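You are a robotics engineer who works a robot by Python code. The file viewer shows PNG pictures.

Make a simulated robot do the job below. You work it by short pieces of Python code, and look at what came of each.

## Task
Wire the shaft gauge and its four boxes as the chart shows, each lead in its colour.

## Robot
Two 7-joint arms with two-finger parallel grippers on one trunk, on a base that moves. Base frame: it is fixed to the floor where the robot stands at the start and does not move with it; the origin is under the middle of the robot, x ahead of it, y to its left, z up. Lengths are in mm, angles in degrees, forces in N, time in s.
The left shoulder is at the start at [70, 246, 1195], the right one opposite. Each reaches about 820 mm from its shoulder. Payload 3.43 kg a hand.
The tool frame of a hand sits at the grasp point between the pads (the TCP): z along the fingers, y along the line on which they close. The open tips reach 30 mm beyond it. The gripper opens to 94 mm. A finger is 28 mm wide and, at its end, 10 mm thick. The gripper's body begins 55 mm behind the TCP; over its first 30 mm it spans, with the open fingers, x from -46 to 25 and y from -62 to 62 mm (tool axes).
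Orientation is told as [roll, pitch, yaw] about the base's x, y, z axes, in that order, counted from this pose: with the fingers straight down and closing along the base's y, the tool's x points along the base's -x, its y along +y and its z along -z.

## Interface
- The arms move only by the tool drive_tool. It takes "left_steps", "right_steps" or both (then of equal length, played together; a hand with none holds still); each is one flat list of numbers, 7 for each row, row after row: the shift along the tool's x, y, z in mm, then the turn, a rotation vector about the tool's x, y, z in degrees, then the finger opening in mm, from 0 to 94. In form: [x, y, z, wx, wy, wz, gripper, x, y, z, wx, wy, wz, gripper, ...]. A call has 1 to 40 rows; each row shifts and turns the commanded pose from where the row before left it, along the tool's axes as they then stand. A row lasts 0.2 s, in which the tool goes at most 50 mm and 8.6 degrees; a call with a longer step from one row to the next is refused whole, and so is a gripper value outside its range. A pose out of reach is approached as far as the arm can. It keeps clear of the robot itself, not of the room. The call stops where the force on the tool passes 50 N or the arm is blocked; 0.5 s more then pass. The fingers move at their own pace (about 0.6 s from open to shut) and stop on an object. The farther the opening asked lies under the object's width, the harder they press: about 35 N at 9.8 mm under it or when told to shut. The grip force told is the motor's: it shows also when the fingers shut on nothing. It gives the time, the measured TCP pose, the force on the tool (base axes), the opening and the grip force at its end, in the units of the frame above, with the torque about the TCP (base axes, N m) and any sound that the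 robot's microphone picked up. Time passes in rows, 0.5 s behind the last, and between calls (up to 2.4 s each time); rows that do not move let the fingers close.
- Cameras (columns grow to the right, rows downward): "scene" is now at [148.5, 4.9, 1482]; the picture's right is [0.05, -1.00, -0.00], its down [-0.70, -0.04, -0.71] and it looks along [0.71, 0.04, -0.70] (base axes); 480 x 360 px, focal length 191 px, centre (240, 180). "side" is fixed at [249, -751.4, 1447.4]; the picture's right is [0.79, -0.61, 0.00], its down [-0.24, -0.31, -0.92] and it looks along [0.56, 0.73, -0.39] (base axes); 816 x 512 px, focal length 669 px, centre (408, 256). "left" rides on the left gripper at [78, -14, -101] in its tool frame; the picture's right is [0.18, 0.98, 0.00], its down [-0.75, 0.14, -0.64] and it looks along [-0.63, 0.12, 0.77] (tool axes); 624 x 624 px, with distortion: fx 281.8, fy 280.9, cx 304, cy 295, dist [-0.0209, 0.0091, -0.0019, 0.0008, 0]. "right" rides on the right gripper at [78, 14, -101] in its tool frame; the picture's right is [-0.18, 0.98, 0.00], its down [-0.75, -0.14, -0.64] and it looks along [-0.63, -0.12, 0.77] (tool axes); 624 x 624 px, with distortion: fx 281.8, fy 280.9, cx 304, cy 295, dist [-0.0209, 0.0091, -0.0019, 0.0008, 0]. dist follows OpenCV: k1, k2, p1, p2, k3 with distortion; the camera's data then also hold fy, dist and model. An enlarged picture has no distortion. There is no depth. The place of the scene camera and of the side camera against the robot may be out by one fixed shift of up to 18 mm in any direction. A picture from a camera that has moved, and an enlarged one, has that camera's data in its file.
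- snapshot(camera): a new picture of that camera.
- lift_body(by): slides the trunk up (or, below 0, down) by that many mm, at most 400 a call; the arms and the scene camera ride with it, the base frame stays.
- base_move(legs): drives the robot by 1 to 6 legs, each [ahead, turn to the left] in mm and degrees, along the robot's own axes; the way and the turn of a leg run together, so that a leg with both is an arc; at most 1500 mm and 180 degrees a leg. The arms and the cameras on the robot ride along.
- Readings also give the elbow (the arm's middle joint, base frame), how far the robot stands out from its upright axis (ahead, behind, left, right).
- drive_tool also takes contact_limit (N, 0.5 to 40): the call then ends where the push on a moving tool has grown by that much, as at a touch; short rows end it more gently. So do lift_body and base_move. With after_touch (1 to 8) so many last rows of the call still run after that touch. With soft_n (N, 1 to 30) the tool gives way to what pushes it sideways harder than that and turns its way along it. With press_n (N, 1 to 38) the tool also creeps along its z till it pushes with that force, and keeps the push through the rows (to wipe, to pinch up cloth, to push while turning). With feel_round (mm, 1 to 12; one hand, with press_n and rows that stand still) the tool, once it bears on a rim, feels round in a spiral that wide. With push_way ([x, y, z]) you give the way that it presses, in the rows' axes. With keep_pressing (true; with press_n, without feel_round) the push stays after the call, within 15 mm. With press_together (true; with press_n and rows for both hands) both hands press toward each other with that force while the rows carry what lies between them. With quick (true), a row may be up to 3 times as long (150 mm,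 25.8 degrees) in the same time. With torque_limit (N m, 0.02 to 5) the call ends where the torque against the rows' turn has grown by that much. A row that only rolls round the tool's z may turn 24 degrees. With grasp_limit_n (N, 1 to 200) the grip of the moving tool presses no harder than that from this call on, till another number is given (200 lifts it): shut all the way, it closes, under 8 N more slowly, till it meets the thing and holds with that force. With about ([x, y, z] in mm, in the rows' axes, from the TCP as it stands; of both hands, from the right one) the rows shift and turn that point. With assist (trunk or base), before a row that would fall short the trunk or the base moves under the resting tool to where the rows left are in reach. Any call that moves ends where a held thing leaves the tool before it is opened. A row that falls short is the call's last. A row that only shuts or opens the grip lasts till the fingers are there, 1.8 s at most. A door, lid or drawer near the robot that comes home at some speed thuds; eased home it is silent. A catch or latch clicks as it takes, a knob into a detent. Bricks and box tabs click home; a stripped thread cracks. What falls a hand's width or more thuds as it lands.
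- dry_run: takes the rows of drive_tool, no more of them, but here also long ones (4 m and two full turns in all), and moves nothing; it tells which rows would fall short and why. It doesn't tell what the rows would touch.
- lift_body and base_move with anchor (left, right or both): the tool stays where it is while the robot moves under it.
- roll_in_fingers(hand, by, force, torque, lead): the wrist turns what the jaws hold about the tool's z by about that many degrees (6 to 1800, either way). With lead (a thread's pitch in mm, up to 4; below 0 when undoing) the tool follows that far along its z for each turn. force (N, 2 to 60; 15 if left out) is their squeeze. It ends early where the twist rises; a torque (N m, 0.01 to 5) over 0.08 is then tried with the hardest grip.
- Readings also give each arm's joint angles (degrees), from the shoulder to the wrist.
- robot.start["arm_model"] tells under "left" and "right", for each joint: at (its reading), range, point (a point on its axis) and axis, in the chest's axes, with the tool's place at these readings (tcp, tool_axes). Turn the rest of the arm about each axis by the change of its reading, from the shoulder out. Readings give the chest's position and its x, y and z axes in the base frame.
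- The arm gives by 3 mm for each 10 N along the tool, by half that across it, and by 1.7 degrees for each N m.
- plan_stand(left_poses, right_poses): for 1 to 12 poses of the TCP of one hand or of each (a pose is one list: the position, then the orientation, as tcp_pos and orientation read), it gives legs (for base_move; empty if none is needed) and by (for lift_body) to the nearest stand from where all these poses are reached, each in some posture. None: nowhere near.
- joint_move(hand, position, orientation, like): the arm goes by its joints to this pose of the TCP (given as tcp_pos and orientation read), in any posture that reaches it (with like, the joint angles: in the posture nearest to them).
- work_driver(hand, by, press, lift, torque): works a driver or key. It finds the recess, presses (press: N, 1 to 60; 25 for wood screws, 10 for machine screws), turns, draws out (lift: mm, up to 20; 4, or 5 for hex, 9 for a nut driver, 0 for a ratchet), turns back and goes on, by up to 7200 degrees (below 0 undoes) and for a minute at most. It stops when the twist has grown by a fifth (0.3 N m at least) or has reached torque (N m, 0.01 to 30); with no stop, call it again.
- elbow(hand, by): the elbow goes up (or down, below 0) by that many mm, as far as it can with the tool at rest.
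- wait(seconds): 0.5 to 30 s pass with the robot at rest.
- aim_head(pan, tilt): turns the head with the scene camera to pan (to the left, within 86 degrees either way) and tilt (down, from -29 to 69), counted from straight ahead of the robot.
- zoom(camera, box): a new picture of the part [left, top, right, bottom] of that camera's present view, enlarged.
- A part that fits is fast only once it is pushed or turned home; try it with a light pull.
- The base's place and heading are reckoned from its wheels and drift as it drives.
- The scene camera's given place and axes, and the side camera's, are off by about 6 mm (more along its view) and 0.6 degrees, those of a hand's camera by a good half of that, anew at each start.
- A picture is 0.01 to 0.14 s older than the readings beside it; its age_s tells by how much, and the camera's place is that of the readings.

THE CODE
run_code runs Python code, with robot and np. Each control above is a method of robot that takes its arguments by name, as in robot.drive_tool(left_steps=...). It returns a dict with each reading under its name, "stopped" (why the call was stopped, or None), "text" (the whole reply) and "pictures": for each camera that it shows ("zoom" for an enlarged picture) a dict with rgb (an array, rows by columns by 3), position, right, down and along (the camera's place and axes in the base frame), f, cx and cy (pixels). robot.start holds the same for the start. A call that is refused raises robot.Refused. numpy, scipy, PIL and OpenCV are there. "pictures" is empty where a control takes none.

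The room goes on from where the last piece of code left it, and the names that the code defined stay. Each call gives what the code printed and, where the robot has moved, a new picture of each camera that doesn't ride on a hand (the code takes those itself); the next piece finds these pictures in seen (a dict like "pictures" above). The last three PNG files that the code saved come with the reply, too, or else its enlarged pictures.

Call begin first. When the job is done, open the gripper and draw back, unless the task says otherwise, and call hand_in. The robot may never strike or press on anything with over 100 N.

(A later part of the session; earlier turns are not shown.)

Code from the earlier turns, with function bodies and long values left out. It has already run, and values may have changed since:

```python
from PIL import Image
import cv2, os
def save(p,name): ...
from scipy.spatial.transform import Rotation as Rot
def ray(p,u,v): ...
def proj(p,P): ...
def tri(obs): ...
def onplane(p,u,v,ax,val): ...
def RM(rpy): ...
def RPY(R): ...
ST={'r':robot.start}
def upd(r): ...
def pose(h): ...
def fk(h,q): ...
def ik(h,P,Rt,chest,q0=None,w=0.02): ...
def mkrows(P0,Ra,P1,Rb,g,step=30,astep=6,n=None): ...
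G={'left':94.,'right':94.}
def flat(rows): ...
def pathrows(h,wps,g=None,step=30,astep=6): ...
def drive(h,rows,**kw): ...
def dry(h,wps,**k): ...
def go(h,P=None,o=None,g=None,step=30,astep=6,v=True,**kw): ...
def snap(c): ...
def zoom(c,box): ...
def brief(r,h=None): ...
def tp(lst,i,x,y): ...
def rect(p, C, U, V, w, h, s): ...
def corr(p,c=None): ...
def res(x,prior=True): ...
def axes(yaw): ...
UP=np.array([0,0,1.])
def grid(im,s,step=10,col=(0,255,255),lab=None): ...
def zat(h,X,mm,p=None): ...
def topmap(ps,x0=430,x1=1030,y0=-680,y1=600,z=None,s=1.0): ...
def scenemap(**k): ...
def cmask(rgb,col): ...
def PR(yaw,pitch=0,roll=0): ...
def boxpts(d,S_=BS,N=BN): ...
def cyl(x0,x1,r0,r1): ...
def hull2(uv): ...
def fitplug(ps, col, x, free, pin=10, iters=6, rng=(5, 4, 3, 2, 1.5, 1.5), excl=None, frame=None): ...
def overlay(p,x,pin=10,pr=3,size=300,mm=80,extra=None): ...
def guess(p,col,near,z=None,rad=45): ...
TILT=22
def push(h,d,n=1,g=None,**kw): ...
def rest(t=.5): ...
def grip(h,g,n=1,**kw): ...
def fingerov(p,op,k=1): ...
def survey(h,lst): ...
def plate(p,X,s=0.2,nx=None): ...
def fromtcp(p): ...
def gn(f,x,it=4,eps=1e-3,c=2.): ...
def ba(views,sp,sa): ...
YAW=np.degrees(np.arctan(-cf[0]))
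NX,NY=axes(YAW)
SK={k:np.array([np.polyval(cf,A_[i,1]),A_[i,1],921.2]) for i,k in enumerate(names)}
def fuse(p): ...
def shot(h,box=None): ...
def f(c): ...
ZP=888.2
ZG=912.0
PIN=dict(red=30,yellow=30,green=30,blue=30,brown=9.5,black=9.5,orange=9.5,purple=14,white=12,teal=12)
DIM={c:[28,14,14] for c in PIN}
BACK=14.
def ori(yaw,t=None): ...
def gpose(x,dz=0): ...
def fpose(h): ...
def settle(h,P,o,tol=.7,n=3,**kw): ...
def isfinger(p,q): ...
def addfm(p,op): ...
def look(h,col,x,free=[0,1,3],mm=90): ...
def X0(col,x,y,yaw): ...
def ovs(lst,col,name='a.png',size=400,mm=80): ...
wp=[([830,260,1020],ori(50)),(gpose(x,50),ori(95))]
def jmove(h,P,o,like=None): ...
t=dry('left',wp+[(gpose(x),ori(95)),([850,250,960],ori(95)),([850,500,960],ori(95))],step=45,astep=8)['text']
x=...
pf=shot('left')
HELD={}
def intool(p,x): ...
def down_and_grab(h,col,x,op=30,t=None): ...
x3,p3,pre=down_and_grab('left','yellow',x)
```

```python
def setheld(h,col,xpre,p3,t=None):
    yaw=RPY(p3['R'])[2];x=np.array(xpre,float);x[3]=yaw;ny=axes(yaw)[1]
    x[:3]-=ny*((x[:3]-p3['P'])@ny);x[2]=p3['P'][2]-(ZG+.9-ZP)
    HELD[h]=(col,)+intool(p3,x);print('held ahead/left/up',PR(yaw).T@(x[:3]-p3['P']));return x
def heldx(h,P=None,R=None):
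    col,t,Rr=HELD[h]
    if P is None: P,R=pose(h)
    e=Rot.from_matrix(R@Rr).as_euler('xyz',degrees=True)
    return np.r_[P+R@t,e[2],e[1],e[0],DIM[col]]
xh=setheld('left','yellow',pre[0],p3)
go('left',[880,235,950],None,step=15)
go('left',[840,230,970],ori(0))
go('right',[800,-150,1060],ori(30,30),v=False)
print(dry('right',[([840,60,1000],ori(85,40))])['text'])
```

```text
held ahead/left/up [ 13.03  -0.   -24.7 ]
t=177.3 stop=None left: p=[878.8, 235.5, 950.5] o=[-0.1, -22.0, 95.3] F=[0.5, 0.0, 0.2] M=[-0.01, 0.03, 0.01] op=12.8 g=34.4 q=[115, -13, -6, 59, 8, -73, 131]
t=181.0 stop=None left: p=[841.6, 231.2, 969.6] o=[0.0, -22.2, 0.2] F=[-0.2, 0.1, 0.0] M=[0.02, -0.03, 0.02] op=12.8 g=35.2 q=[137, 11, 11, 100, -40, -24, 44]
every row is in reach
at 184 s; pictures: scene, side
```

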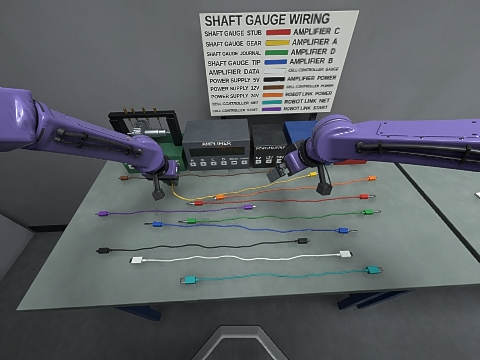

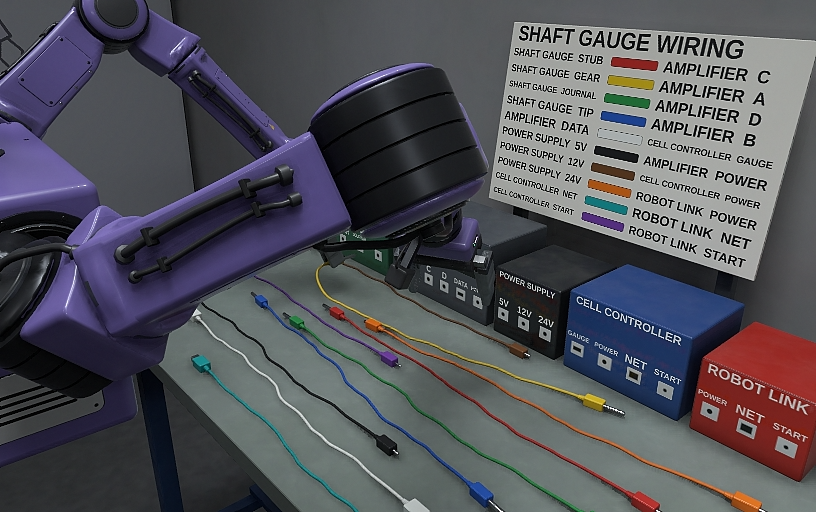

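```python
go('right',[850,70,1000],ori(88,35));rest()
pl=shot('left');xh=heldx('left',pl['P'],pl['R']);print(xh)
p=zat('right',xh[:3],100);pl=zat('left',xh[:3],80)
ovs([(xh,p),(xh,pl)],'yellow',size=600,mm=100)
save(shot('right'),'b.png')
```

```text
t=186.2 stop=None right: p=[852.1, 68.8, 1000.9] o=[0.1, -34.7, 88.0] F=[-0.3, 0.0, -0.5] M=[0.04, 0.02, 0.0] op=93.4 g=0.0 q=[94, 12, 77, 63, -38, -64, -31]
[854.8  230.84 945.13   0.12   0.06   0.04  28.    14.    14.  ]
at 187 s; pictures: scene, side, a.png, b.png
```

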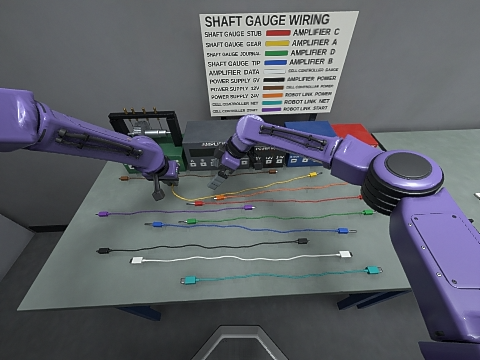

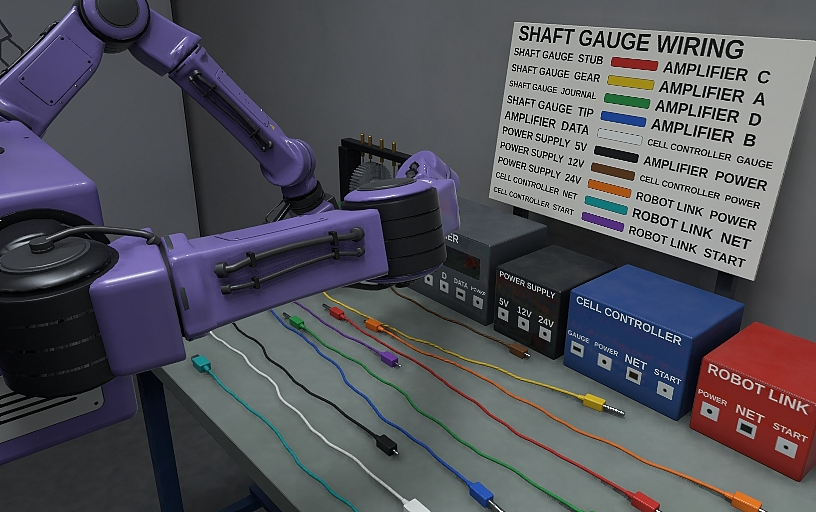

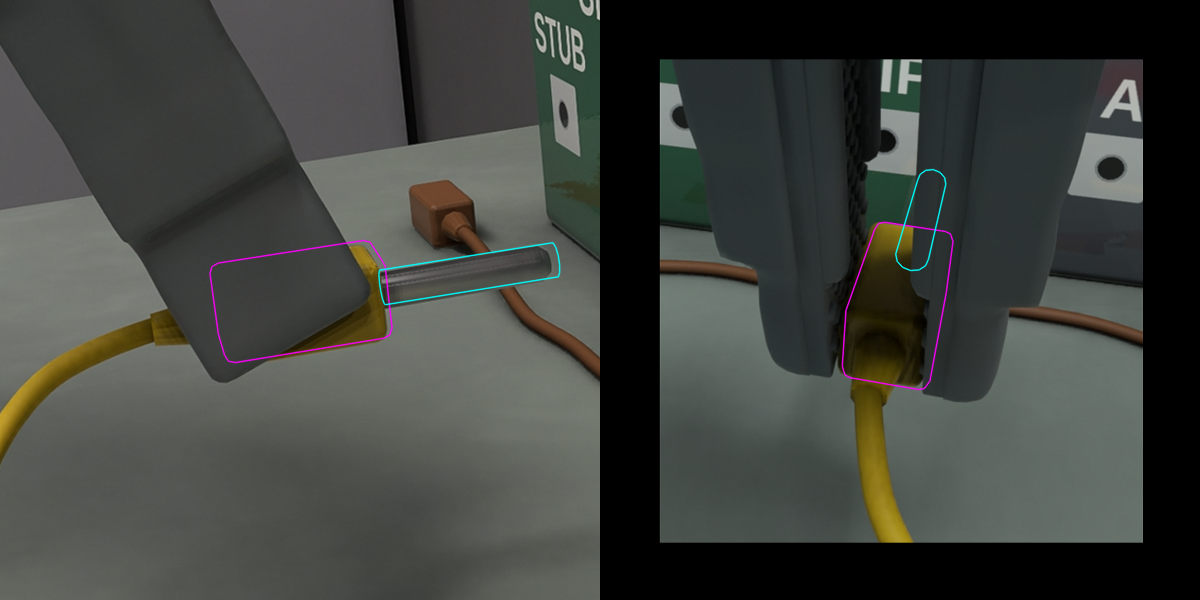

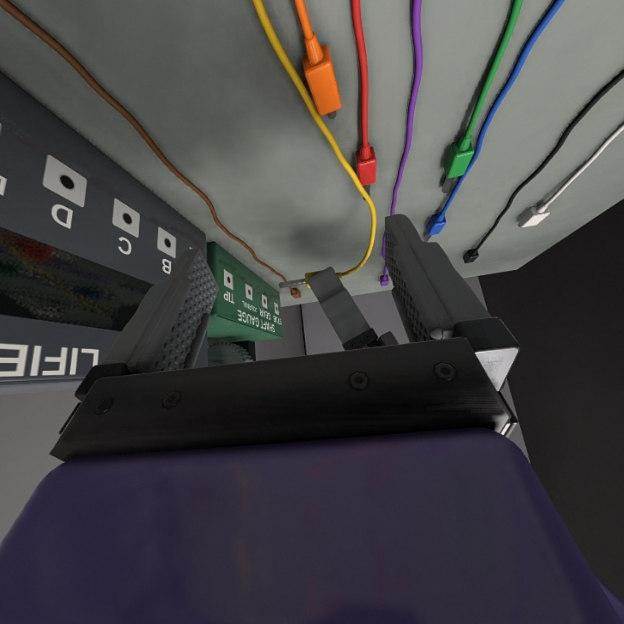

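```python
go('right',[780,-200,1080],ori(20,25),v=False)
wp=[([870,300,965],ori(60)),([870,490,960],ori(60)),([850,400,960],ori(YAW))]
print(dry('left',wp)['text'])
for P,o in wp: go('left',P,o,step=20)
def ipose(h,k,gap,off=(0,0)):
    # tool pose with the pin tip 'gap' before the plate of socket k
    col,t,Rr=HELD[h];Rt=PR(YAW)@Rr.T;C=SK[k]-NX*(gap+PIN[col]+DIM[col][0]/2)+NY*off[0]+UP*off[1]
    return C-Rt@t,Rt
P,Rt=ipose('left','GEAR',8);print(P,RPY(Rt))
go('left',P-NX*15,Rt,step=15,contact_limit=8)
p=settle('left',P,Rt,contact_limit=6)
def plates(p,v=True):
    out={}
    for k,X in SK.items():
        if np.linalg.norm(X-p['position'])<300:
            a=plate(p,X)
            if a: out[k]=np.array([(a[0]-X)@NY,(a[0]-X)[2]])
    if v: print('plates (left,up)',{k:v_.round(1).tolist() for k,v_ in out.items()})
    return out
plates(p);xh=heldx('left',p['P'],p['R']);print(xh,PR(YAW).T@(xh[:3]-SK['GEAR']))
pz=zat('left',xh[:3]+NX*20,110)
Image.fromarray(overlay(pz,xh,30,size=600,mm=110,extra=[SK['GEAR']])).save('a.png')
```

```text
every row is in reach
t=192.2 stop=None left: p=[870.0, 298.5, 964.0] o=[0.0, -21.7, 59.5] F=[-0.4, 0.0, -0.9] M=[0.0, 0.0, 0.0] op=12.8 g=34.7 q=[128, -4, -3, 81, -11, -44, 90]
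t=194.8 stop=None left: p=[869.3, 490.1, 960.9] o=[0.2, -22.0, 60.0] F=[0.1, 0.5, -0.5] M=[-0.01, 0.03, -0.02] op=12.8 g=35.0 q=[124, 19, -8, 71, -18, -44, 72]
t=197.4 stop=None left: p=[850.2, 399.6, 959.5] o=[-0.1, -22.2, 3.0] F=[0.5, 1.5, -0.4] M=[0.0, 0.0, 0.02] op=12.8 g=34.9 q=[135, 35, 6, 91, -42, -31, 26]
[894.6  366.84 945.9 ] [ -0.01 -22.12   2.66]
t=199.7 stop=None left: p=[880.7, 368.1, 945.0] o=[-0.1, -22.1, 2.5] F=[0.2, -0.5, -0.6] M=[-0.01, -0.03, 0.02] op=12.8 g=35.4 q=[127, 30, 11, 84, -39, -31, 27]
plates (left,up) {'JOURNAL': [0.7, -0.5], 'TIP': [0.8, -0.6]}
[907.03 368.04 920.69   2.83   0.     0.33  28.    14.    14.  ] [-52.57   0.62  -0.51]
at 204 s; pictures: scene, side, a.png
```

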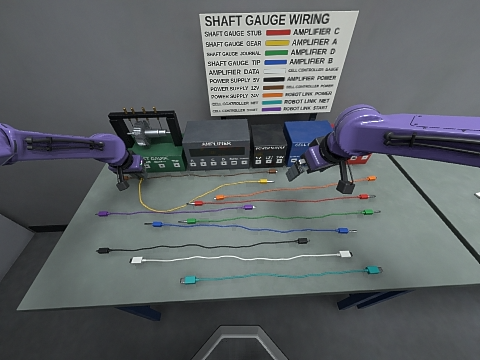

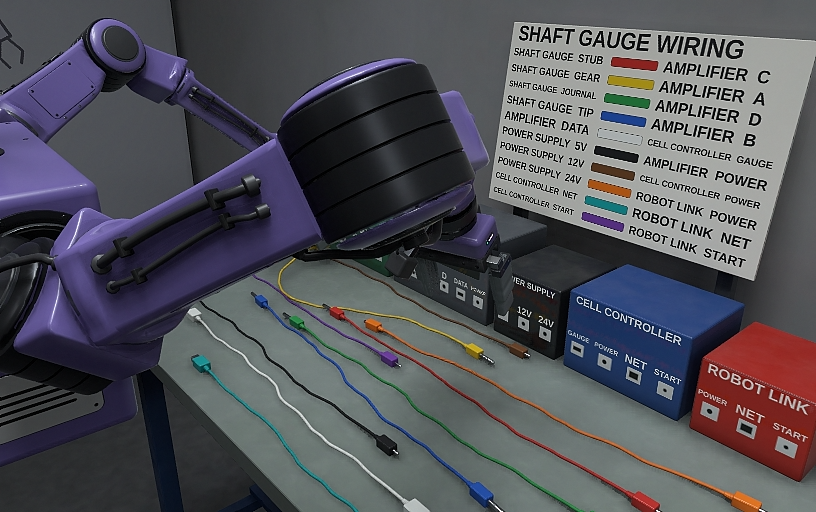

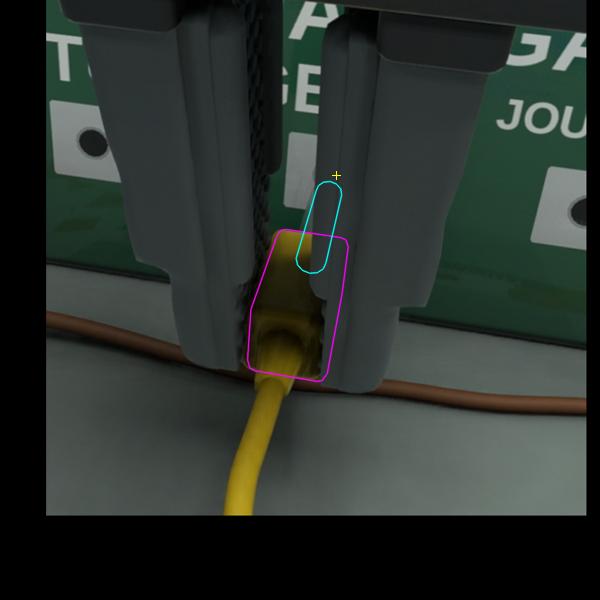

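```python
def gapof(h,k,P=None,R=None):
    x=heldx(h,P,R);col=HELD[h][0];tip=x[:3]+PR(*x[3:6])[:,0]*DIM[col][0]/2
    return PR(YAW).T@(tip-SK[k])   # front face of the body against the plate: ahead,left,up
def rep(h,k,r):
    print('t',r['time_s'],'face',gapof(h,k).round(1),'F',(PR(YAW).T@r[h+'_contact_force']).round(1),'op',r[h+'_opening'],'stop',(r['stopped'] or '')[:70],{a:b for a,b in r.items() if a not in robot.start and 'allow' not in a and 'stopped' not in a and 'mean force' not in a})
r=push('left',NX*14-NY*.4,7,contact_limit=5);rep('left','GEAR',r)
if not r['stopped']:
    r=push('left',NX*16,8,contact_limit=8);rep('left','GEAR',r)
```

```text
t 205.9 face [-26.5  -1.8  -0. ] F [-0.5  1.9  0. ] op 12.8 stop  {}
t 207.8 face [-13.2  -0.8  -0.2] F [-5.6  3.1  0.4] op 12.8 stop  {}
at 208 s; pictures: scene, side
```

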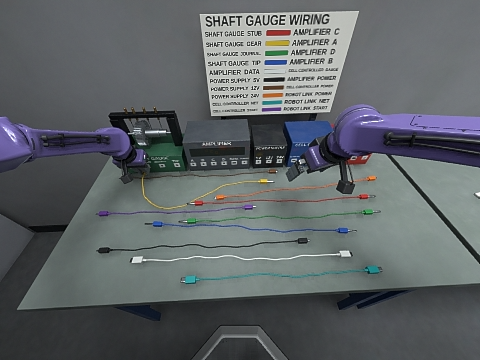

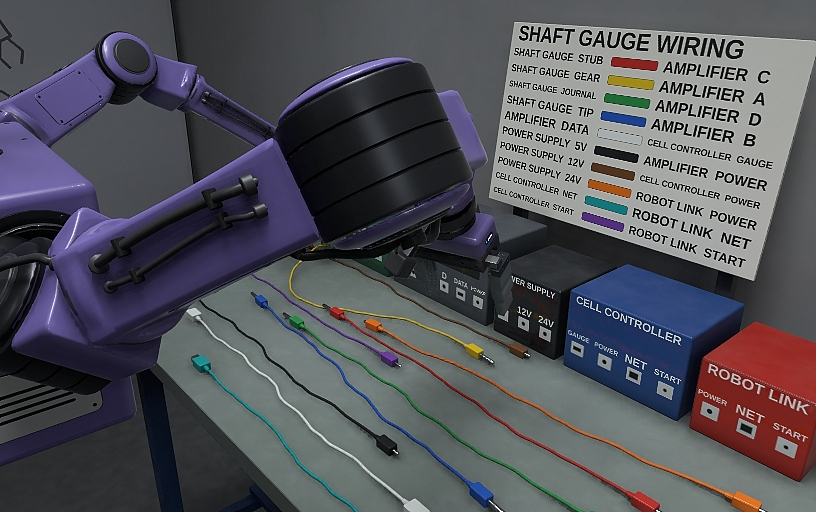

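```python
r=push('left',NY*.8);rep('left','GEAR',r)
for i in range(9):
    r=push('left',NX*2.5,2,contact_limit=12);rep('left','GEAR',r)
    if r['stopped'] or -np.dot(r['left_contact_force'],NX)>18: break
print(r['text'][-400:])
```

```text
t 208.2 face [-12.8  -0.7  -0.1] F [-8.3  2.1 -0.4] op 12.8 stop  {}
t 209.1 face [-10.4  -0.6   0.1] F [-9.8  1.4  1.3] op 12.8 stop  {}
t 209.9 face [-7.7  0.6  0.4] F [-7.7  2.4  1. ] op 12.8 stop  {}
t 210.7 face [-5.1  0.2  1.3] F [-7.8  1.4  0. ] op 12.8 stop  {}
t 211.5 face [-2.2 -0.3  0.2] F [-7.6  0.9  0.6] op 12.8 stop  {}
t 212.2 face [-0.4  0.7  0.1] F [-8.   3.1  0.5] op 12.8 stop  {'heard': 'snap'}
t 213.0 face [-0.5  0.7  0.3] F [-14.1   0.8  -0.4] op 12.8 stop  {}
t 213.7 face [-0.4  0.8  0.3] F [-19.9   1.2   0.2] op 12.8 stop  {}
.1, 115.7, -62.8, -59.9, 51.1]
right_elbow: [468.0, -452.2, 1337.2]
left joints allow a turn about the tool's z of: [210.0, -190.0]
trunk travel left (down, up): [-775.0, 65.0]
robot x, y, heading: [255.7, 1.2, -0.2]
stands out: [702.0, 272.0, 442.0, 534.0]
chest position: [251.7, 2.3, 1195.5]
chest axes: [[1.0, 0.0, 0.0037], [0.0, 1.0, 0.0001], [-0.0037, -0.0001, 1.0]]
head pan, tilt: [0.0, 48.0]
at 214 s; pictures: scene, side
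```

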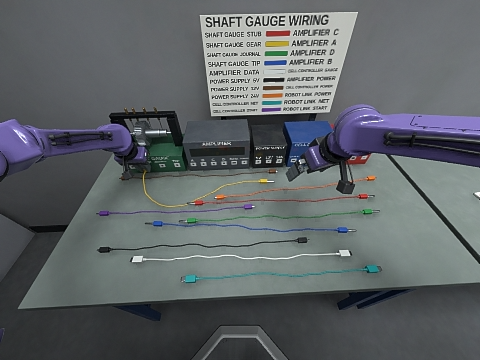

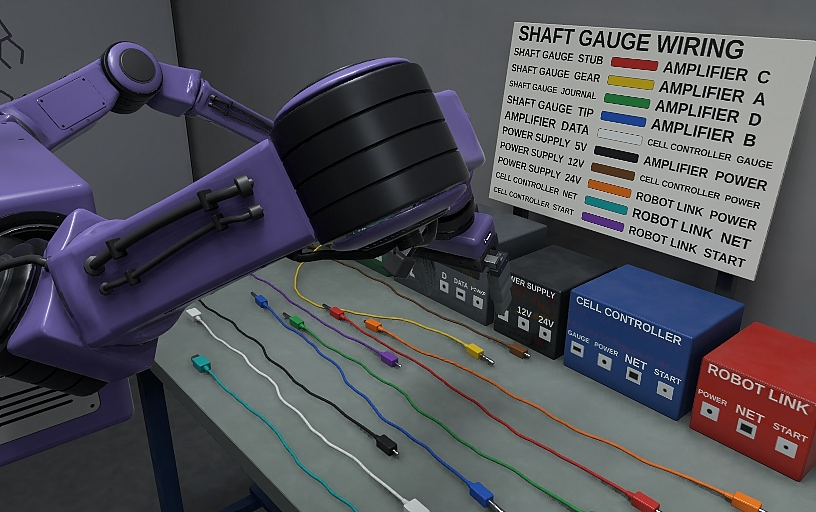

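```python
def fx(h,r): return float(np.dot(r[h+'_contact_force'],NX))
def unload(h,k,pull=2.5,v=False):
    r=ST['r']
    for i in range(10):
        f=fx(h,r)
        if f>pull-1: break
        r=push(h,-NX*np.clip((pull-f)/2.6,.8,4),2)
        if v: rep(h,k,r)
        if gapof(h,k)[0]<-4: break
    r=rest();print('pull',np.round(PR(YAW).T@r[h+'_mean force'],1),'face',gapof(h,k).round(1))
    f=np.dot(r[h+'_mean force'],NX)
    r=push(h,NX*(f/2.6+.6));rep(h,k,r)
def release(h,k,op=27):
    col=HELD[h][0];grip(h,op,2)
    push(h,UP*22-NX*4,3,contact_limit=8);r=push(h,UP*16-NX*22,3,contact_limit=8);grip(h,50);rest()
    x=np.r_[SK[k]-NX*DIM[col][0]/2,YAW,0,0,DIM[col]];p=addfm(zat(h,x[:3],90),50)
    x2,e,n=fitplug([p],col,x,[0,1],pin=1,excl=isfinger);print('seated offset (ahead,left,up)',(PR(YAW).T@(x2[:3]-x[:3])).round(1),round(e,2),n)
    HELD.pop(h);return x,p
unload('left','GEAR',v=True)
x,p=release('left','GEAR');Image.fromarray(overlay(p,x,1,size=600,mm=90)).save('a.png')
```

```text
t 214.5 face [-0.4  0.7  0.3] F [-13.7   3.4   2.9] op 12.8 stop  {}
t 215.0 face [-0.4  0.8  0.1] F [-6.6  2.1  2.1] op 12.8 stop  {}
t 215.7 face [-0.5  0.7 -0. ] F [1.7 2.7 1.8] op 12.8 stop  {}
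pull [1.8 2.3 2. ] face [-0.6  0.7 -0. ]
t 216.8 face [-0.6  0.7 -0. ] F [0.5 1.3 2. ] op 12.8 stop  {}
seated offset (ahead,left,up) [-0.7  0.1  0. ] 0.06 60
at 222 s; pictures: scene, side, a.png
```

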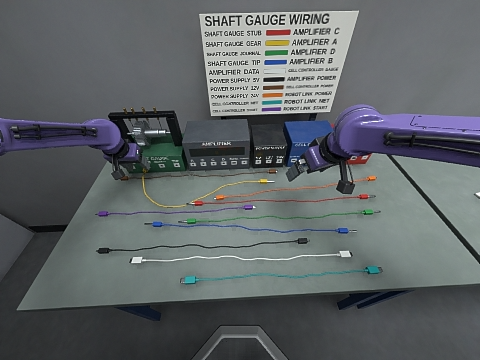

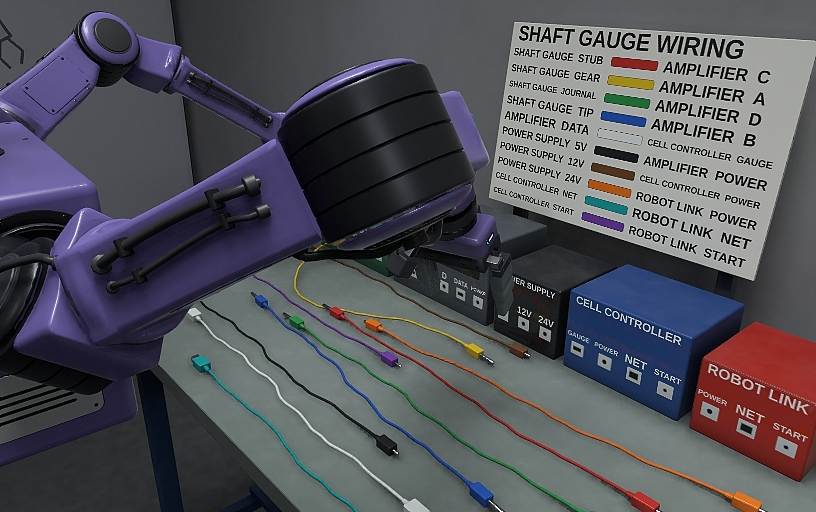

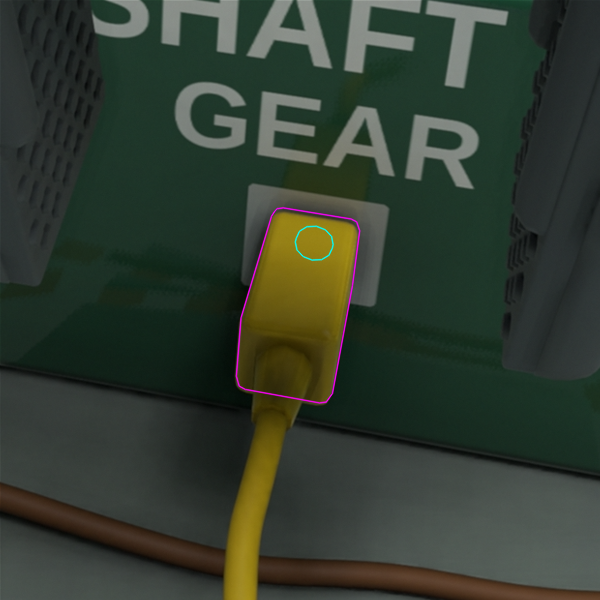

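```python
go('left',[800,380,1080],ori(0,15),g=36,v=False)
wp=[([720,-300,1080],[0,0,0]),([700,-280,1060],[0,50,0])]
print(dry('right',wp)['text'])
for P,o in wp: go('right',P,o,v=False)
rest();pk=shot('right');save(pk,'b.png')
go('right',[760,-420,1120],ori(0,15))
m,ps=scenemap();Image.fromarray(m).save('a.png')
```

```text
every row is in reach
t=230.7 stop=None right: p=[759.6, -418.5, 1123.2] o=[-0.4, -14.9, 0.3] F=[-0.6, -0.1, -0.2] M=[-0.01, 0.0, -0.04] op=93.4 g=0.1 q=[156, 72, 32, 103, -50, -95, 50]
at 231 s; pictures: scene, side, b.png, a.png
```

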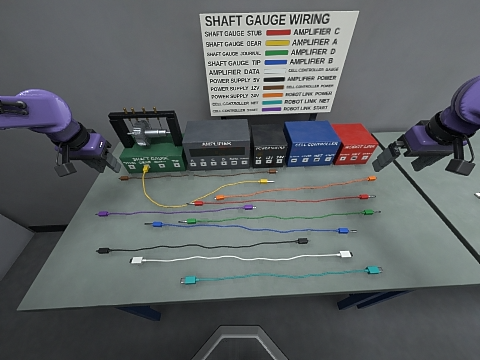

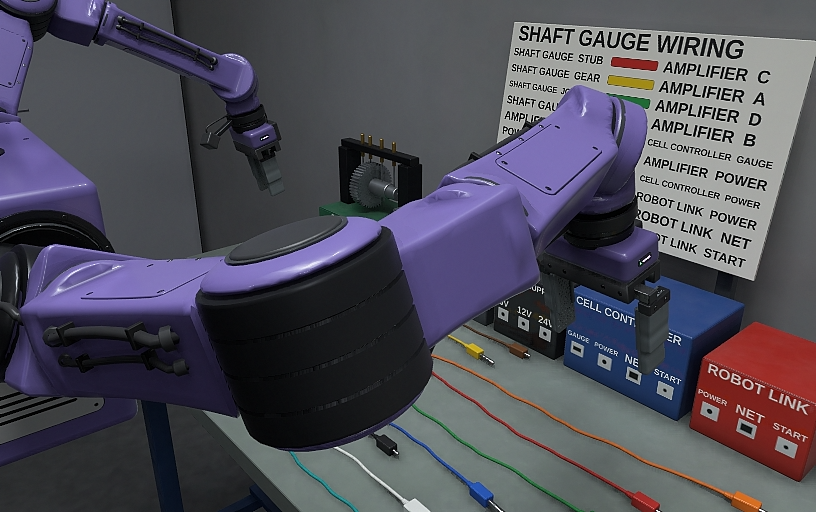

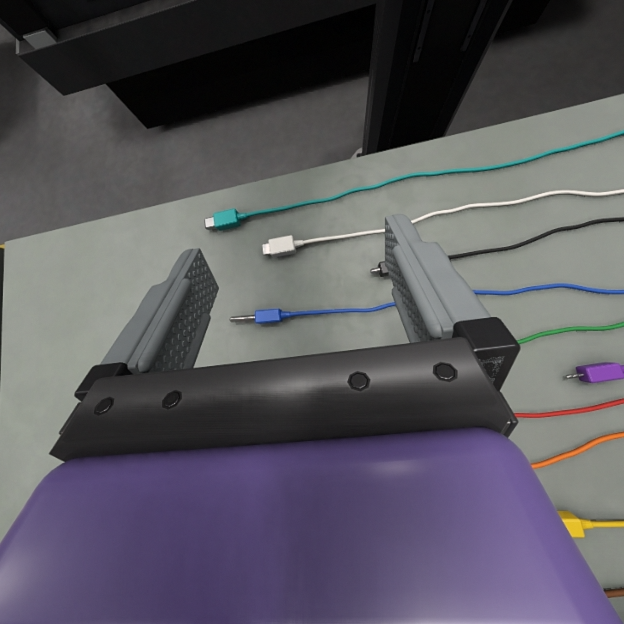

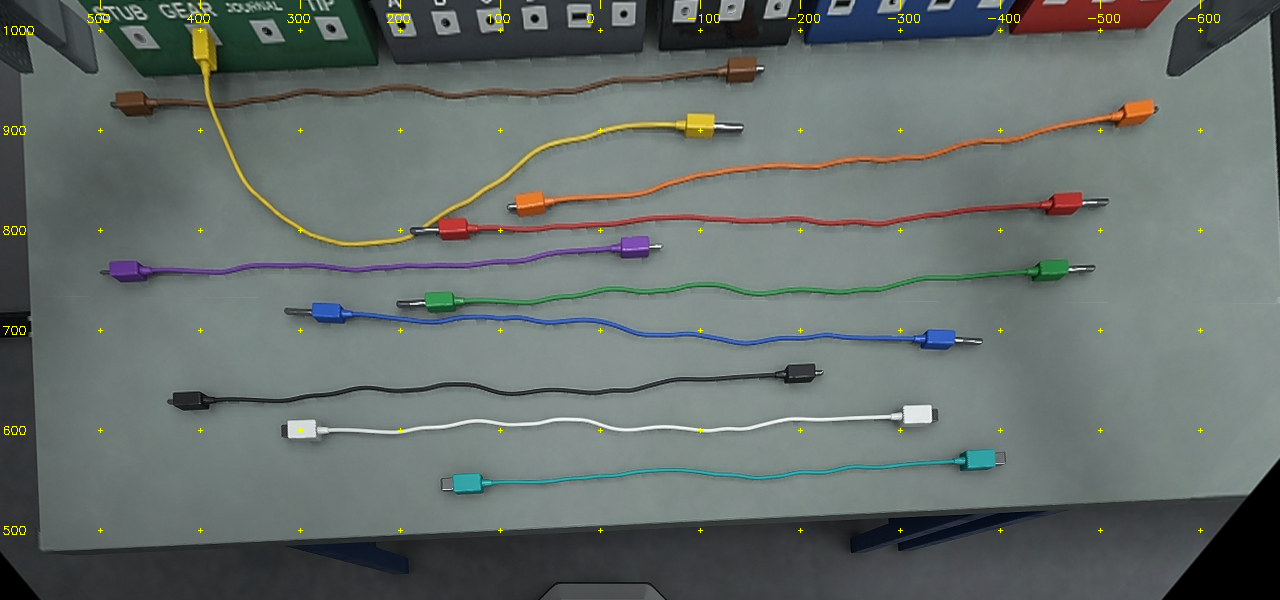

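```python
for uv in((362,150),(375,10),(385,150),(405,5),(445,135),(500,3)):
    o,d=ray(pk,*uv);print(uv,[(o+d*(y-o[1])/d[1]).round(0) for y in(-45,45)])
def run(h,wps,step=30,**kw):
    t=dry(h,wps,step=150,astep=25)['text'] if False else dry(h,wps,step=48,astep=8.4)['text']
    if t!='every row is in reach': print('DRY',t);return None
    r=drive(h,pathrows(h,wps,step=step),**kw);brief(r,h);return r
def hover(h,col,x,via=[],dz=45,op=34,t=None):
    G[h]=op;r=run(h,via+[(gpose(x,dz+40),ori(x[3],t)),(gpose(x,dz),ori(x[3],t))])
    if r is None or r['stopped']: return None
    rest();x,p=look(h,col,x,mm=130)
    print(dry(h,[(gpose(x),ori(x[3],t))])['text'])
    im=overlay(p,x,PIN[col],size=520,mm=130);Image.fromarray(im).save('a.png');return x
def grab(h,col,x,op=28,t=None):
    go(h,gpose(x,16),ori(x[3],t),g=op,v=False,step=15,contact_limit=6)
    settle(h,gpose(x,7),ori(x[3],t),contact_limit=5)
    x2,p2=look(h,col,x)
    if np.linalg.norm(x2[:2]-x[:2])>1.5 or abs(x2[3]-x[3])>3:
        if np.linalg.norm(x2[:2]-x[:2])>5 or abs(x2[3]-x[3])>8: print('big change');ovs([(x2,p2)],col);return False
        settle(h,gpose(x2,7),ori(x2[3],t),n=2,contact_limit=5);x2,p2=look(h,col,x2)
    r=push(h,[0,0,-10.5],10,contact_limit=2.5);zt=r[h+'_tcp_pos'][2];print('touch',r[h+'_tcp_pos'],r[h+'_contact_force'],bool(r['stopped']))
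    if zt>ZG+3: print('touched high');ovs([(x2,p2),(x2,zat(h,x2[:3],90))],col);return False
    push(h,[0,0,.6])
    grip(h,18);r=grip(h,0,2);r=rest();print('grip',r[h+'_opening'],r[h+'_grasp_force'])
    p3=zat(h,x2[:3],90);xh=setheld(h,col,x2,p3)
    r=push(h,[0,0,25],3,contact_limit=6);rest();p4=zat(h,heldx(h)[:3],90)
    ovs([(x2,p2),(xh,p3),(heldx(h,p4['P'],p4['R']),p4)],col,size=380,mm=64);return True
x=hover('left','red',X0('red',799.3,144,92.3),via=[([790,250,1040],ori(45))])
```

```text
(362, 150) [array([-152.,  -45.,  -52.]), array([-519.,   45., -569.])]
(375, 10) [array([-160.,  -45.,  523.]), array([-531.,   45.,  247.])]
(385, 150) [array([150., -45., 350.]), array([-91.,  45.,   2.])]
(405, 5) [array([ 86., -45., 701.]), array([-182.,   45.,  500.])]
(445, 135) [array([411., -45., 736.]), array([279.,  45., 549.])]
(500, 3) [array([394., -45., 911.]), array([254.,  45., 797.])]
t=234.9 stop=None left: p=[799.3, 130.1, 955.8] o=[0.1, -22.2, 92.3] F=[0.2, -0.9, 1.2] M=[-0.01, 0.02, 0.03] op=33.8 g=0.0 q=[128, -15, 15, 80, -9, -69, 150]
fit red [798.73 143.68 888.2   93.25   0.     0.  ] 0.16 54
every row is in reach
at 235 s; pictures: scene, side, a.png
```

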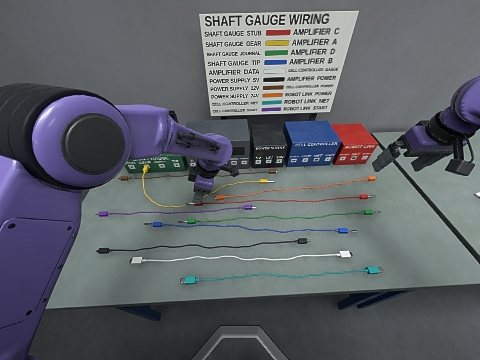

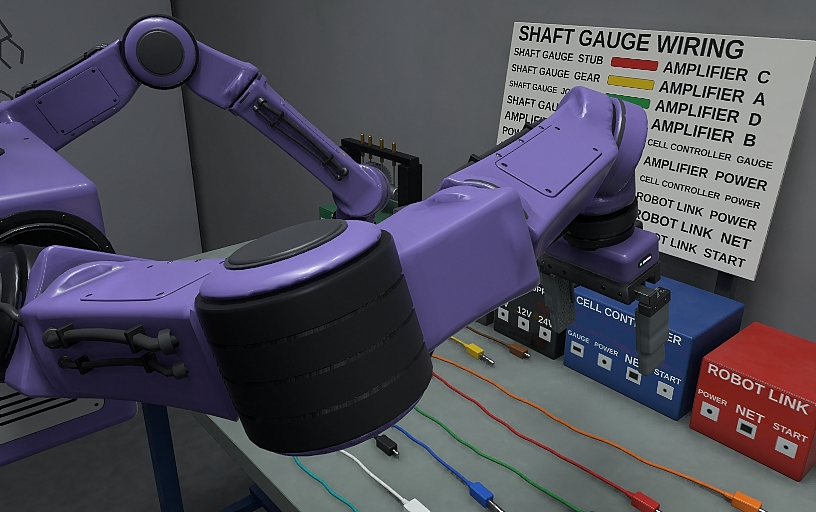

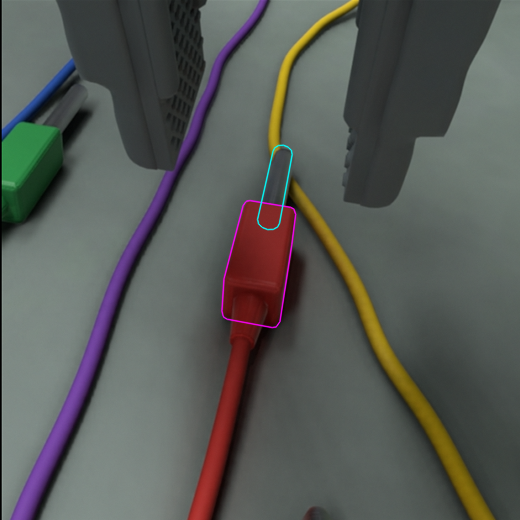

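```python
print(grab('left','red',x,op=24))
```

```text
fit red [798.23 143.71 888.2   92.79   0.     0.  ] 0.27 52
touch [800.6, 128.8, 913.4] [0.1, 0.7, 0.0] True
grip 12.6 34.8
held ahead/left/up [ 14.52   0.   -24.7 ]
True
at 248 s; pictures: scene, side, a.png
```

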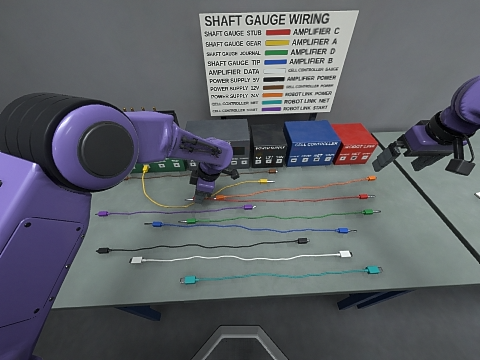

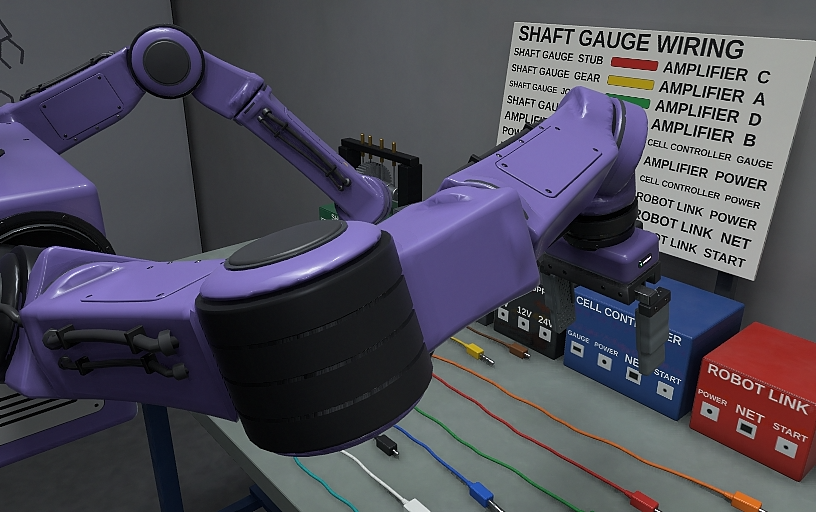

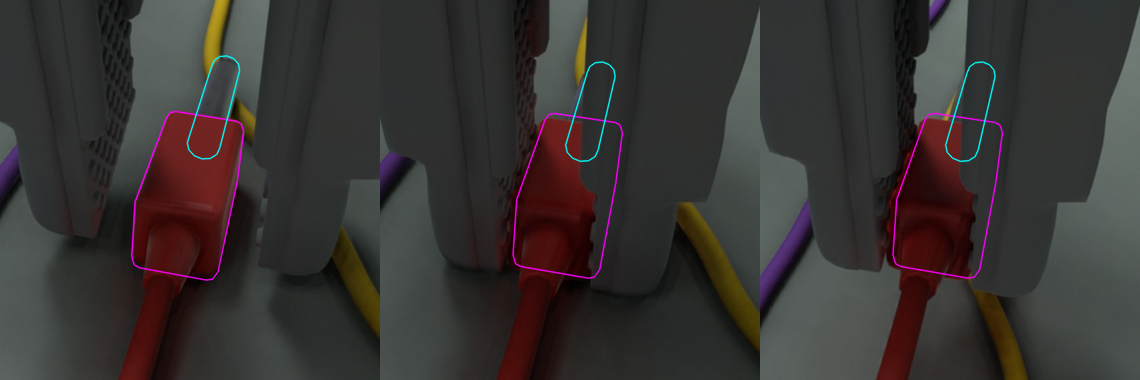

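```python
LOG=[]
def lineup(h,k,via=[],gap=7):
    P,Rt=ipose(h,k,gap)
    r=run(h,via+[(P-NX*30+UP*12,Rt)],step=22)
    if r is None or r['stopped']: return False
    r=go(h,P,Rt,step=10,contact_limit=5,v=False)
    if r['stopped']: return False
    p=settle(h,P,Rt,contact_limit=5);pl=plates(p)
    e=PR(YAW).T@(heldx(h,p['P'],p['R'])[:3]-SK[k]);d=np.median(list(pl.values()),0) if pl else np.zeros(2)
    ST['fix']=(d-e[1:]);print('lateral error',(-ST['fix']).round(1),'F',ST['r'][h+'_contact_force'])
    return True
def pushin(h,k,fmax=19):
    col=HELD[h][0];L=PIN[col];snap=False;fixv=ST.pop('fix',np.zeros(2))
    g0=gapof(h,k)[0]
    push(h,NY*fixv[0]+UP*fixv[1]+NX*max(0,(-L-4)-g0),2,contact_limit=4)
    r=ST['r'];n=0
    while n<40:
        n+=1;g=gapof(h,k)[0];F=PR(YAW).T@r[h+'_contact_force']
        if g<-L+2.5 and -F[0]>7: print('ON THE RIM');rep(h,k,r);return False
        if -F[0]>fmax or (snap and -F[0]>fmax-4): break
        lat=np.where(np.abs(F[1:])>1.8,np.clip(F[1:]*.15,-.6,.6),0) if g>-L+1 else np.zeros(2)
        st=4 if -L+4<g<-7 else 2
        r=push(h,NX*st+NY*lat[0]+UP*lat[1],2,contact_limit=12)
        if r.get('heard'): snap=snap or ('snap' in r['heard'] or 'click' in r['heard'])
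        print(f"[{gapof(h,k)[0]:.1f} F{-fx(h,r):.0f}{' '+r['heard'] if r.get('heard') else ''}]",end='')
    print();rep(h,k,r);LOG.append((h,k,col,gapof(h,k),snap));return snap
def finish(h,k,**kw):
    unload(h,k);x,p=release(h,k,**kw);Image.fromarray(overlay(p,x,1,size=420,mm=100)).save('a.png')
if lineup('left','STUB',via=[([805,200,960],ori(80)),([810,470,965],ori(60)),([830,450,965],ori(YAW))]):
    if pushin('left','STUB'): finish('left','STUB')
```

```text
t=254.6 stop=None left: p=[862.2, 424.8, 958.1] o=[0.1, -21.9, 2.4] F=[0.7, 0.1, 0.4] M=[0.01, -0.01, -0.01] op=12.6 g=35.3 q=[129, 47, 19, 85, -53, -42, 30]
plates (left,up) {'JOURNAL': [-0.1, -0.6]}
lateral error [1.1 1.1] F [0.3, 0.2, -0.1]
[-32.8 F-0][-30.6 F-0][-29.8 F-1][-27.8 F3][-24.5 F1][-21.3 F2][-17.9 F3][-15.1 F3][-12.7 F6][-9.5 F10][-4.9 F8][-1.1 F8][0.1 F7 snap][0.4 F10][0.4 F17]
t 273.3 face [ 0.4 -0.8  2.1] F [-16.8  -1.2  -0.3] op 12.6 stop  {}
pull [3.3 2.4 2.7] face [-0.7  0.9  0.3]
t 277.0 face [-0.7  1.   0.4] F [1.2 0.5 2.3] op 12.6 stop  {}
seated offset (ahead,left,up) [-0.1  1.4  0. ] 0.1 61
at 282 s; pictures: scene, side, a.png
```

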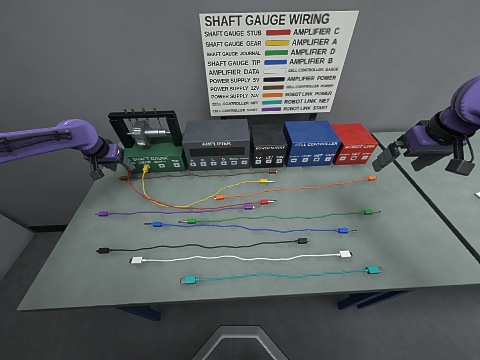

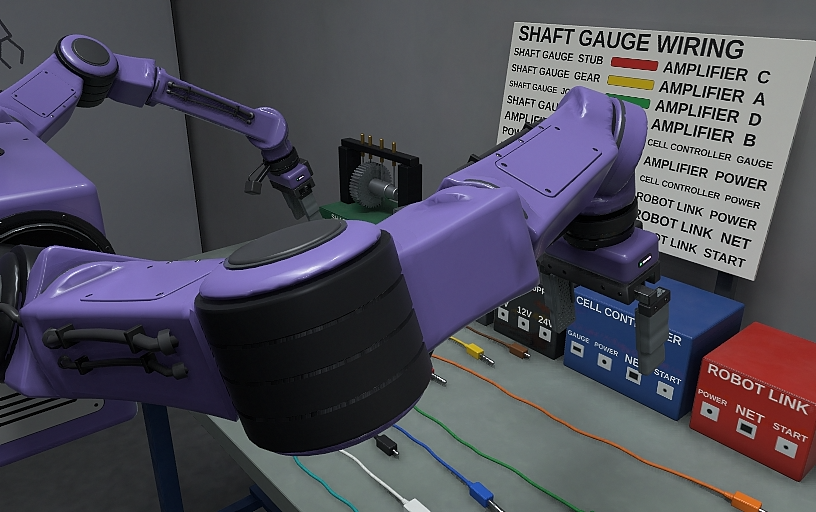

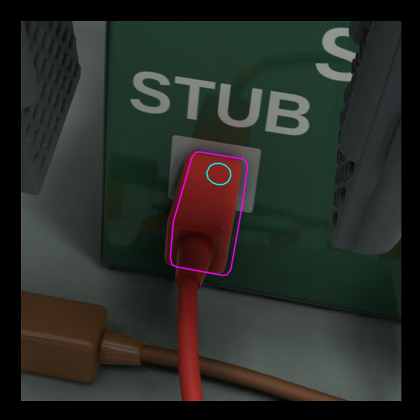

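```python
def park(h):
    P,R=pose(h);y=RPY(R)[2]
    if P[0]>850: go(h,[min(P[0],850),P[1],max(P[2],1010)],None,v=False)
    return run(h,[([770,400 if h=='left' else -400,1090],ori(0,12))])
def showmap(name='m.png',**k):
    m,ps=scenemap(**k);Image.fromarray(m[:560]).save(name);return ps
park('left');ps=showmap()
x=X0('purple',781.2,-35.3,-87.8)
print(dry('right',[([790,-200,1050],ori(-45)),(gpose(x,60),ori(x[3])),(gpose(x),ori(x[3]))],step=48,astep=8.4)['text'])
```

```text
t=285.1 stop=None left: p=[771.5, 399.7, 1090.0] o=[0.2, -11.8, -0.3] F=[-0.1, 0.2, 0.3] M=[-0.01, 0.04, 0.01] op=49.4 g=0.0 q=[160, 52, 13, 102, -40, -73, 39]
every row is in reach
at 285 s; pictures: scene, side, m.png
```

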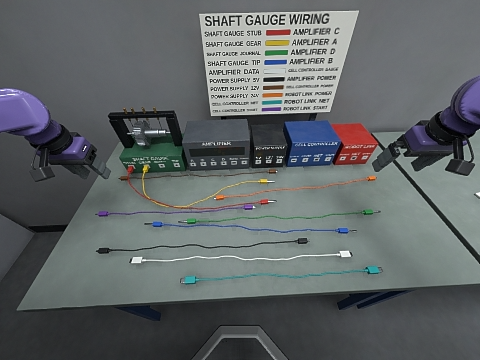

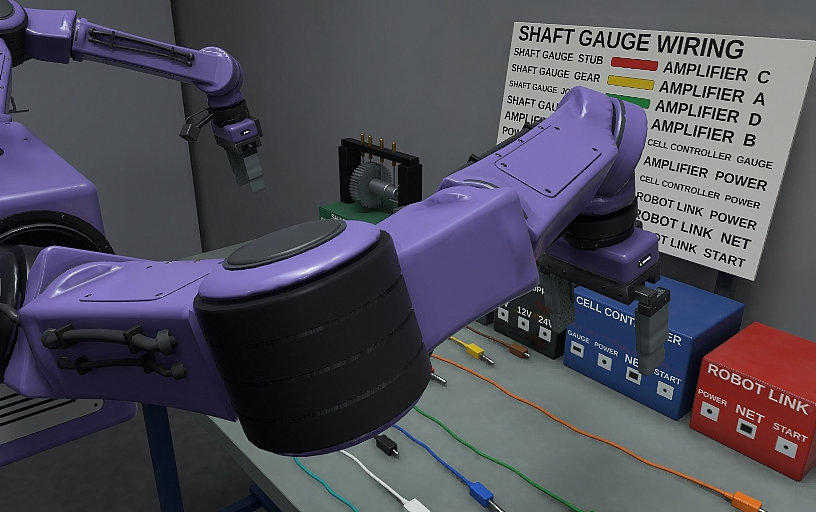

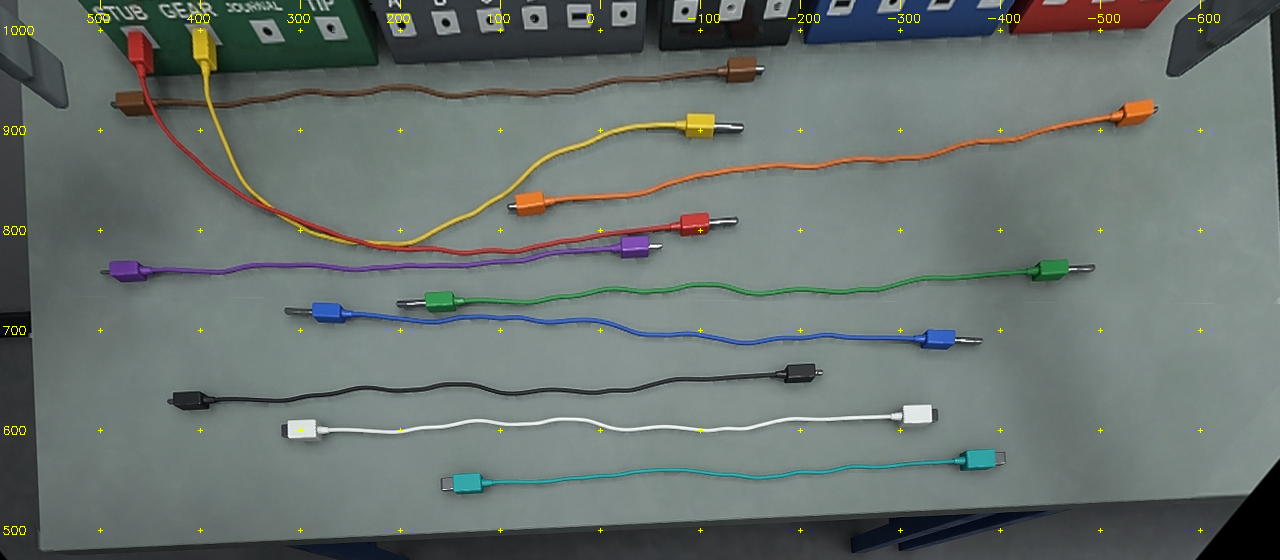

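```python
def ztouch(t): return ZG-(30*np.cos(np.radians(22))+14*np.sin(np.radians(22))-.75)+(30*np.cos(np.radians(t))+14*np.sin(np.radians(abs(t)))-2.5*(np.cos(np.radians(t))+np.sin(np.radians(abs(t)))-1))
def hover_hi(h,col,x,via=[],t=5,op=26,yaw=None):
    G[h]=op;yaw=x[3] if yaw is None else yaw;P=np.r_[x[:2]-30*np.sin(np.radians(t))*axes(yaw)[0][:2],ztouch(t)]
    r=run(h,via+[(P+UP*80,ori(yaw,t)),(P+UP*35,ori(yaw,t))])
    if r is None or r['stopped']: return None
    rest();x,p=look(h,col,x,mm=130);Image.fromarray(overlay(p,x,PIN[col],size=420,mm=130)).save('a.png');return x
def grab_hi(h,col,x,t=5,clear=6.2,flip=False):
    yaw=x[3]+(180 if flip else 0);P=np.r_[x[:2]-30*np.sin(np.radians(t))*axes(yaw)[0][:2],ztouch(t)+clear]
    go(h,P+UP*12,ori(yaw,t),v=False,step=12,contact_limit=5);settle(h,P+UP*10,ori(yaw,t),n=2,contact_limit=5)
    r=go(h,P,ori(yaw,t),step=4,contact_limit=3,v=False);settle(h,P,ori(yaw,t),n=1,contact_limit=3)
    grip(h,18);grip(h,0,2);r=rest();print('grip',r[h+'_opening'],r[h+'_grasp_force'],r[h+'_tcp_pos']);ST['zhi']=r[h+'_tcp_pos'][2]
    r=push(h,UP*20,2,contact_limit=6);rest();p=zat(h,pose(h)[0]+pose(h)[1][:,2]*30,90);Image.fromarray(p['rgb'][::-1,::-1]).resize((400,400)).save('b.png')
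def laydown(h,z=None,op=30):
    P,R=pose(h);z=ST['zhi'] if z is None else z
    go(h,[P[0],P[1],z+5],None,v=False,step=12,contact_limit=5);r=push(h,-UP*7,7,contact_limit=2);print('laid',r[h+'_tcp_pos'],bool(r['stopped']))
    grip(h,op,2);push(h,UP*45,3);HELD.pop(h,None)
x=hover_hi('right','purple',x,via=[([790,-200,1050],ori(-45,10))])
if x is not None: grab_hi('right','purple',x)
```

```text
t=289.3 stop=None right: p=[782.1, -33.3, 944.8] o=[-0.2, -4.8, -87.6] F=[-0.5, 0.9, -0.2] M=[-0.02, 0.0, -0.01] op=25.7 g=0.2 q=[122, -4, 35, 81, -22, -64, 155]
fit purple [781.15 -36.98 888.2  -89.68   0.     0.  ] 0.63 60
grip 12.9 34.8 [781.6, -34.9, 917.3]
at 300 s; pictures: scene, side, a.png, b.png
```

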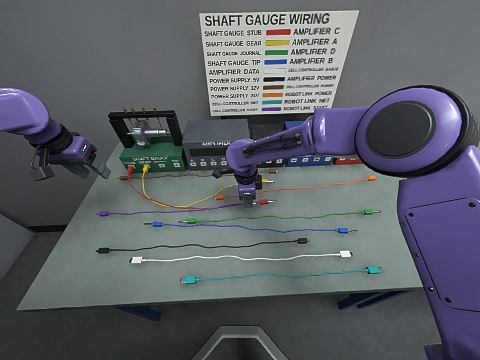

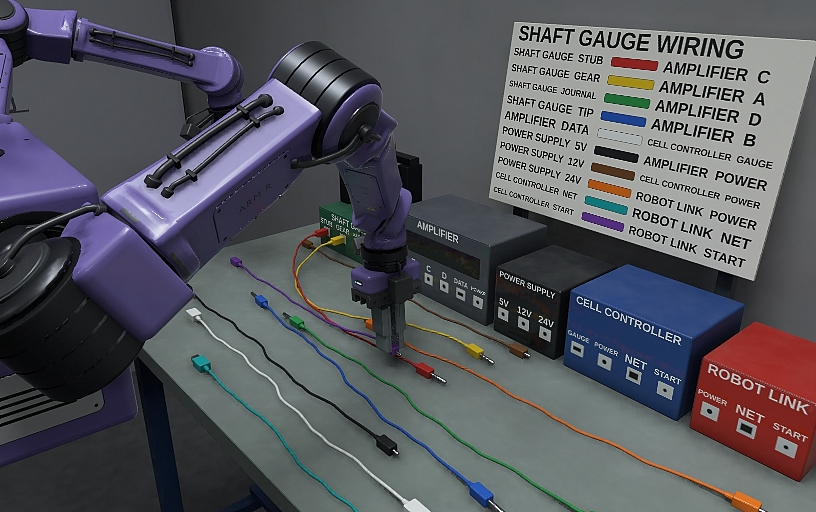

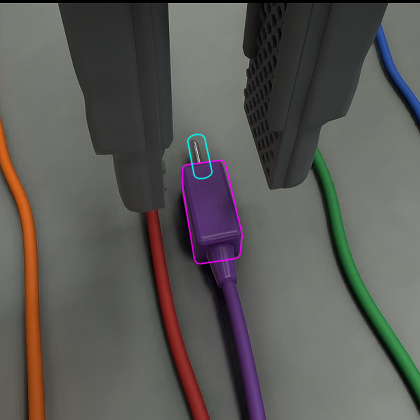

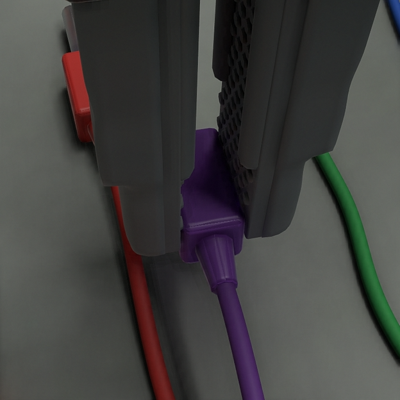

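```python
r=run('right',[([775,-250,938],ori(-90,5)),([800,-570,938],ori(-85,5))],step=20,contact_limit=None) if False else run('right',[([775,-250,938],ori(-90,5)),([800,-570,938],ori(-85,5))],step=16)
if r is not None and not r['stopped']:
    laydown('right');park('right');ps=showmap()
```

```text
t=308.0 stop=None right: p=[800.5, -570.4, 939.5] o=[0.3, -5.1, -85.1] F=[0.7, 0.0, -1.2] M=[0.0, 0.01, 0.0] op=12.9 g=35.0 q=[119, 51, 18, 61, -32, -71, 94]
laid [800.4, -569.3, 917.1] True
t=316.9 stop=None right: p=[769.5, -400.2, 1089.1] o=[-0.2, -11.8, 0.0] F=[0.7, 0.4, -0.5] M=[-0.03, 0.0, -0.03] op=29.7 g=0.0 q=[155, 62, 24, 102, -47, -83, 46]
at 317 s; pictures: scene, side, m.png
```

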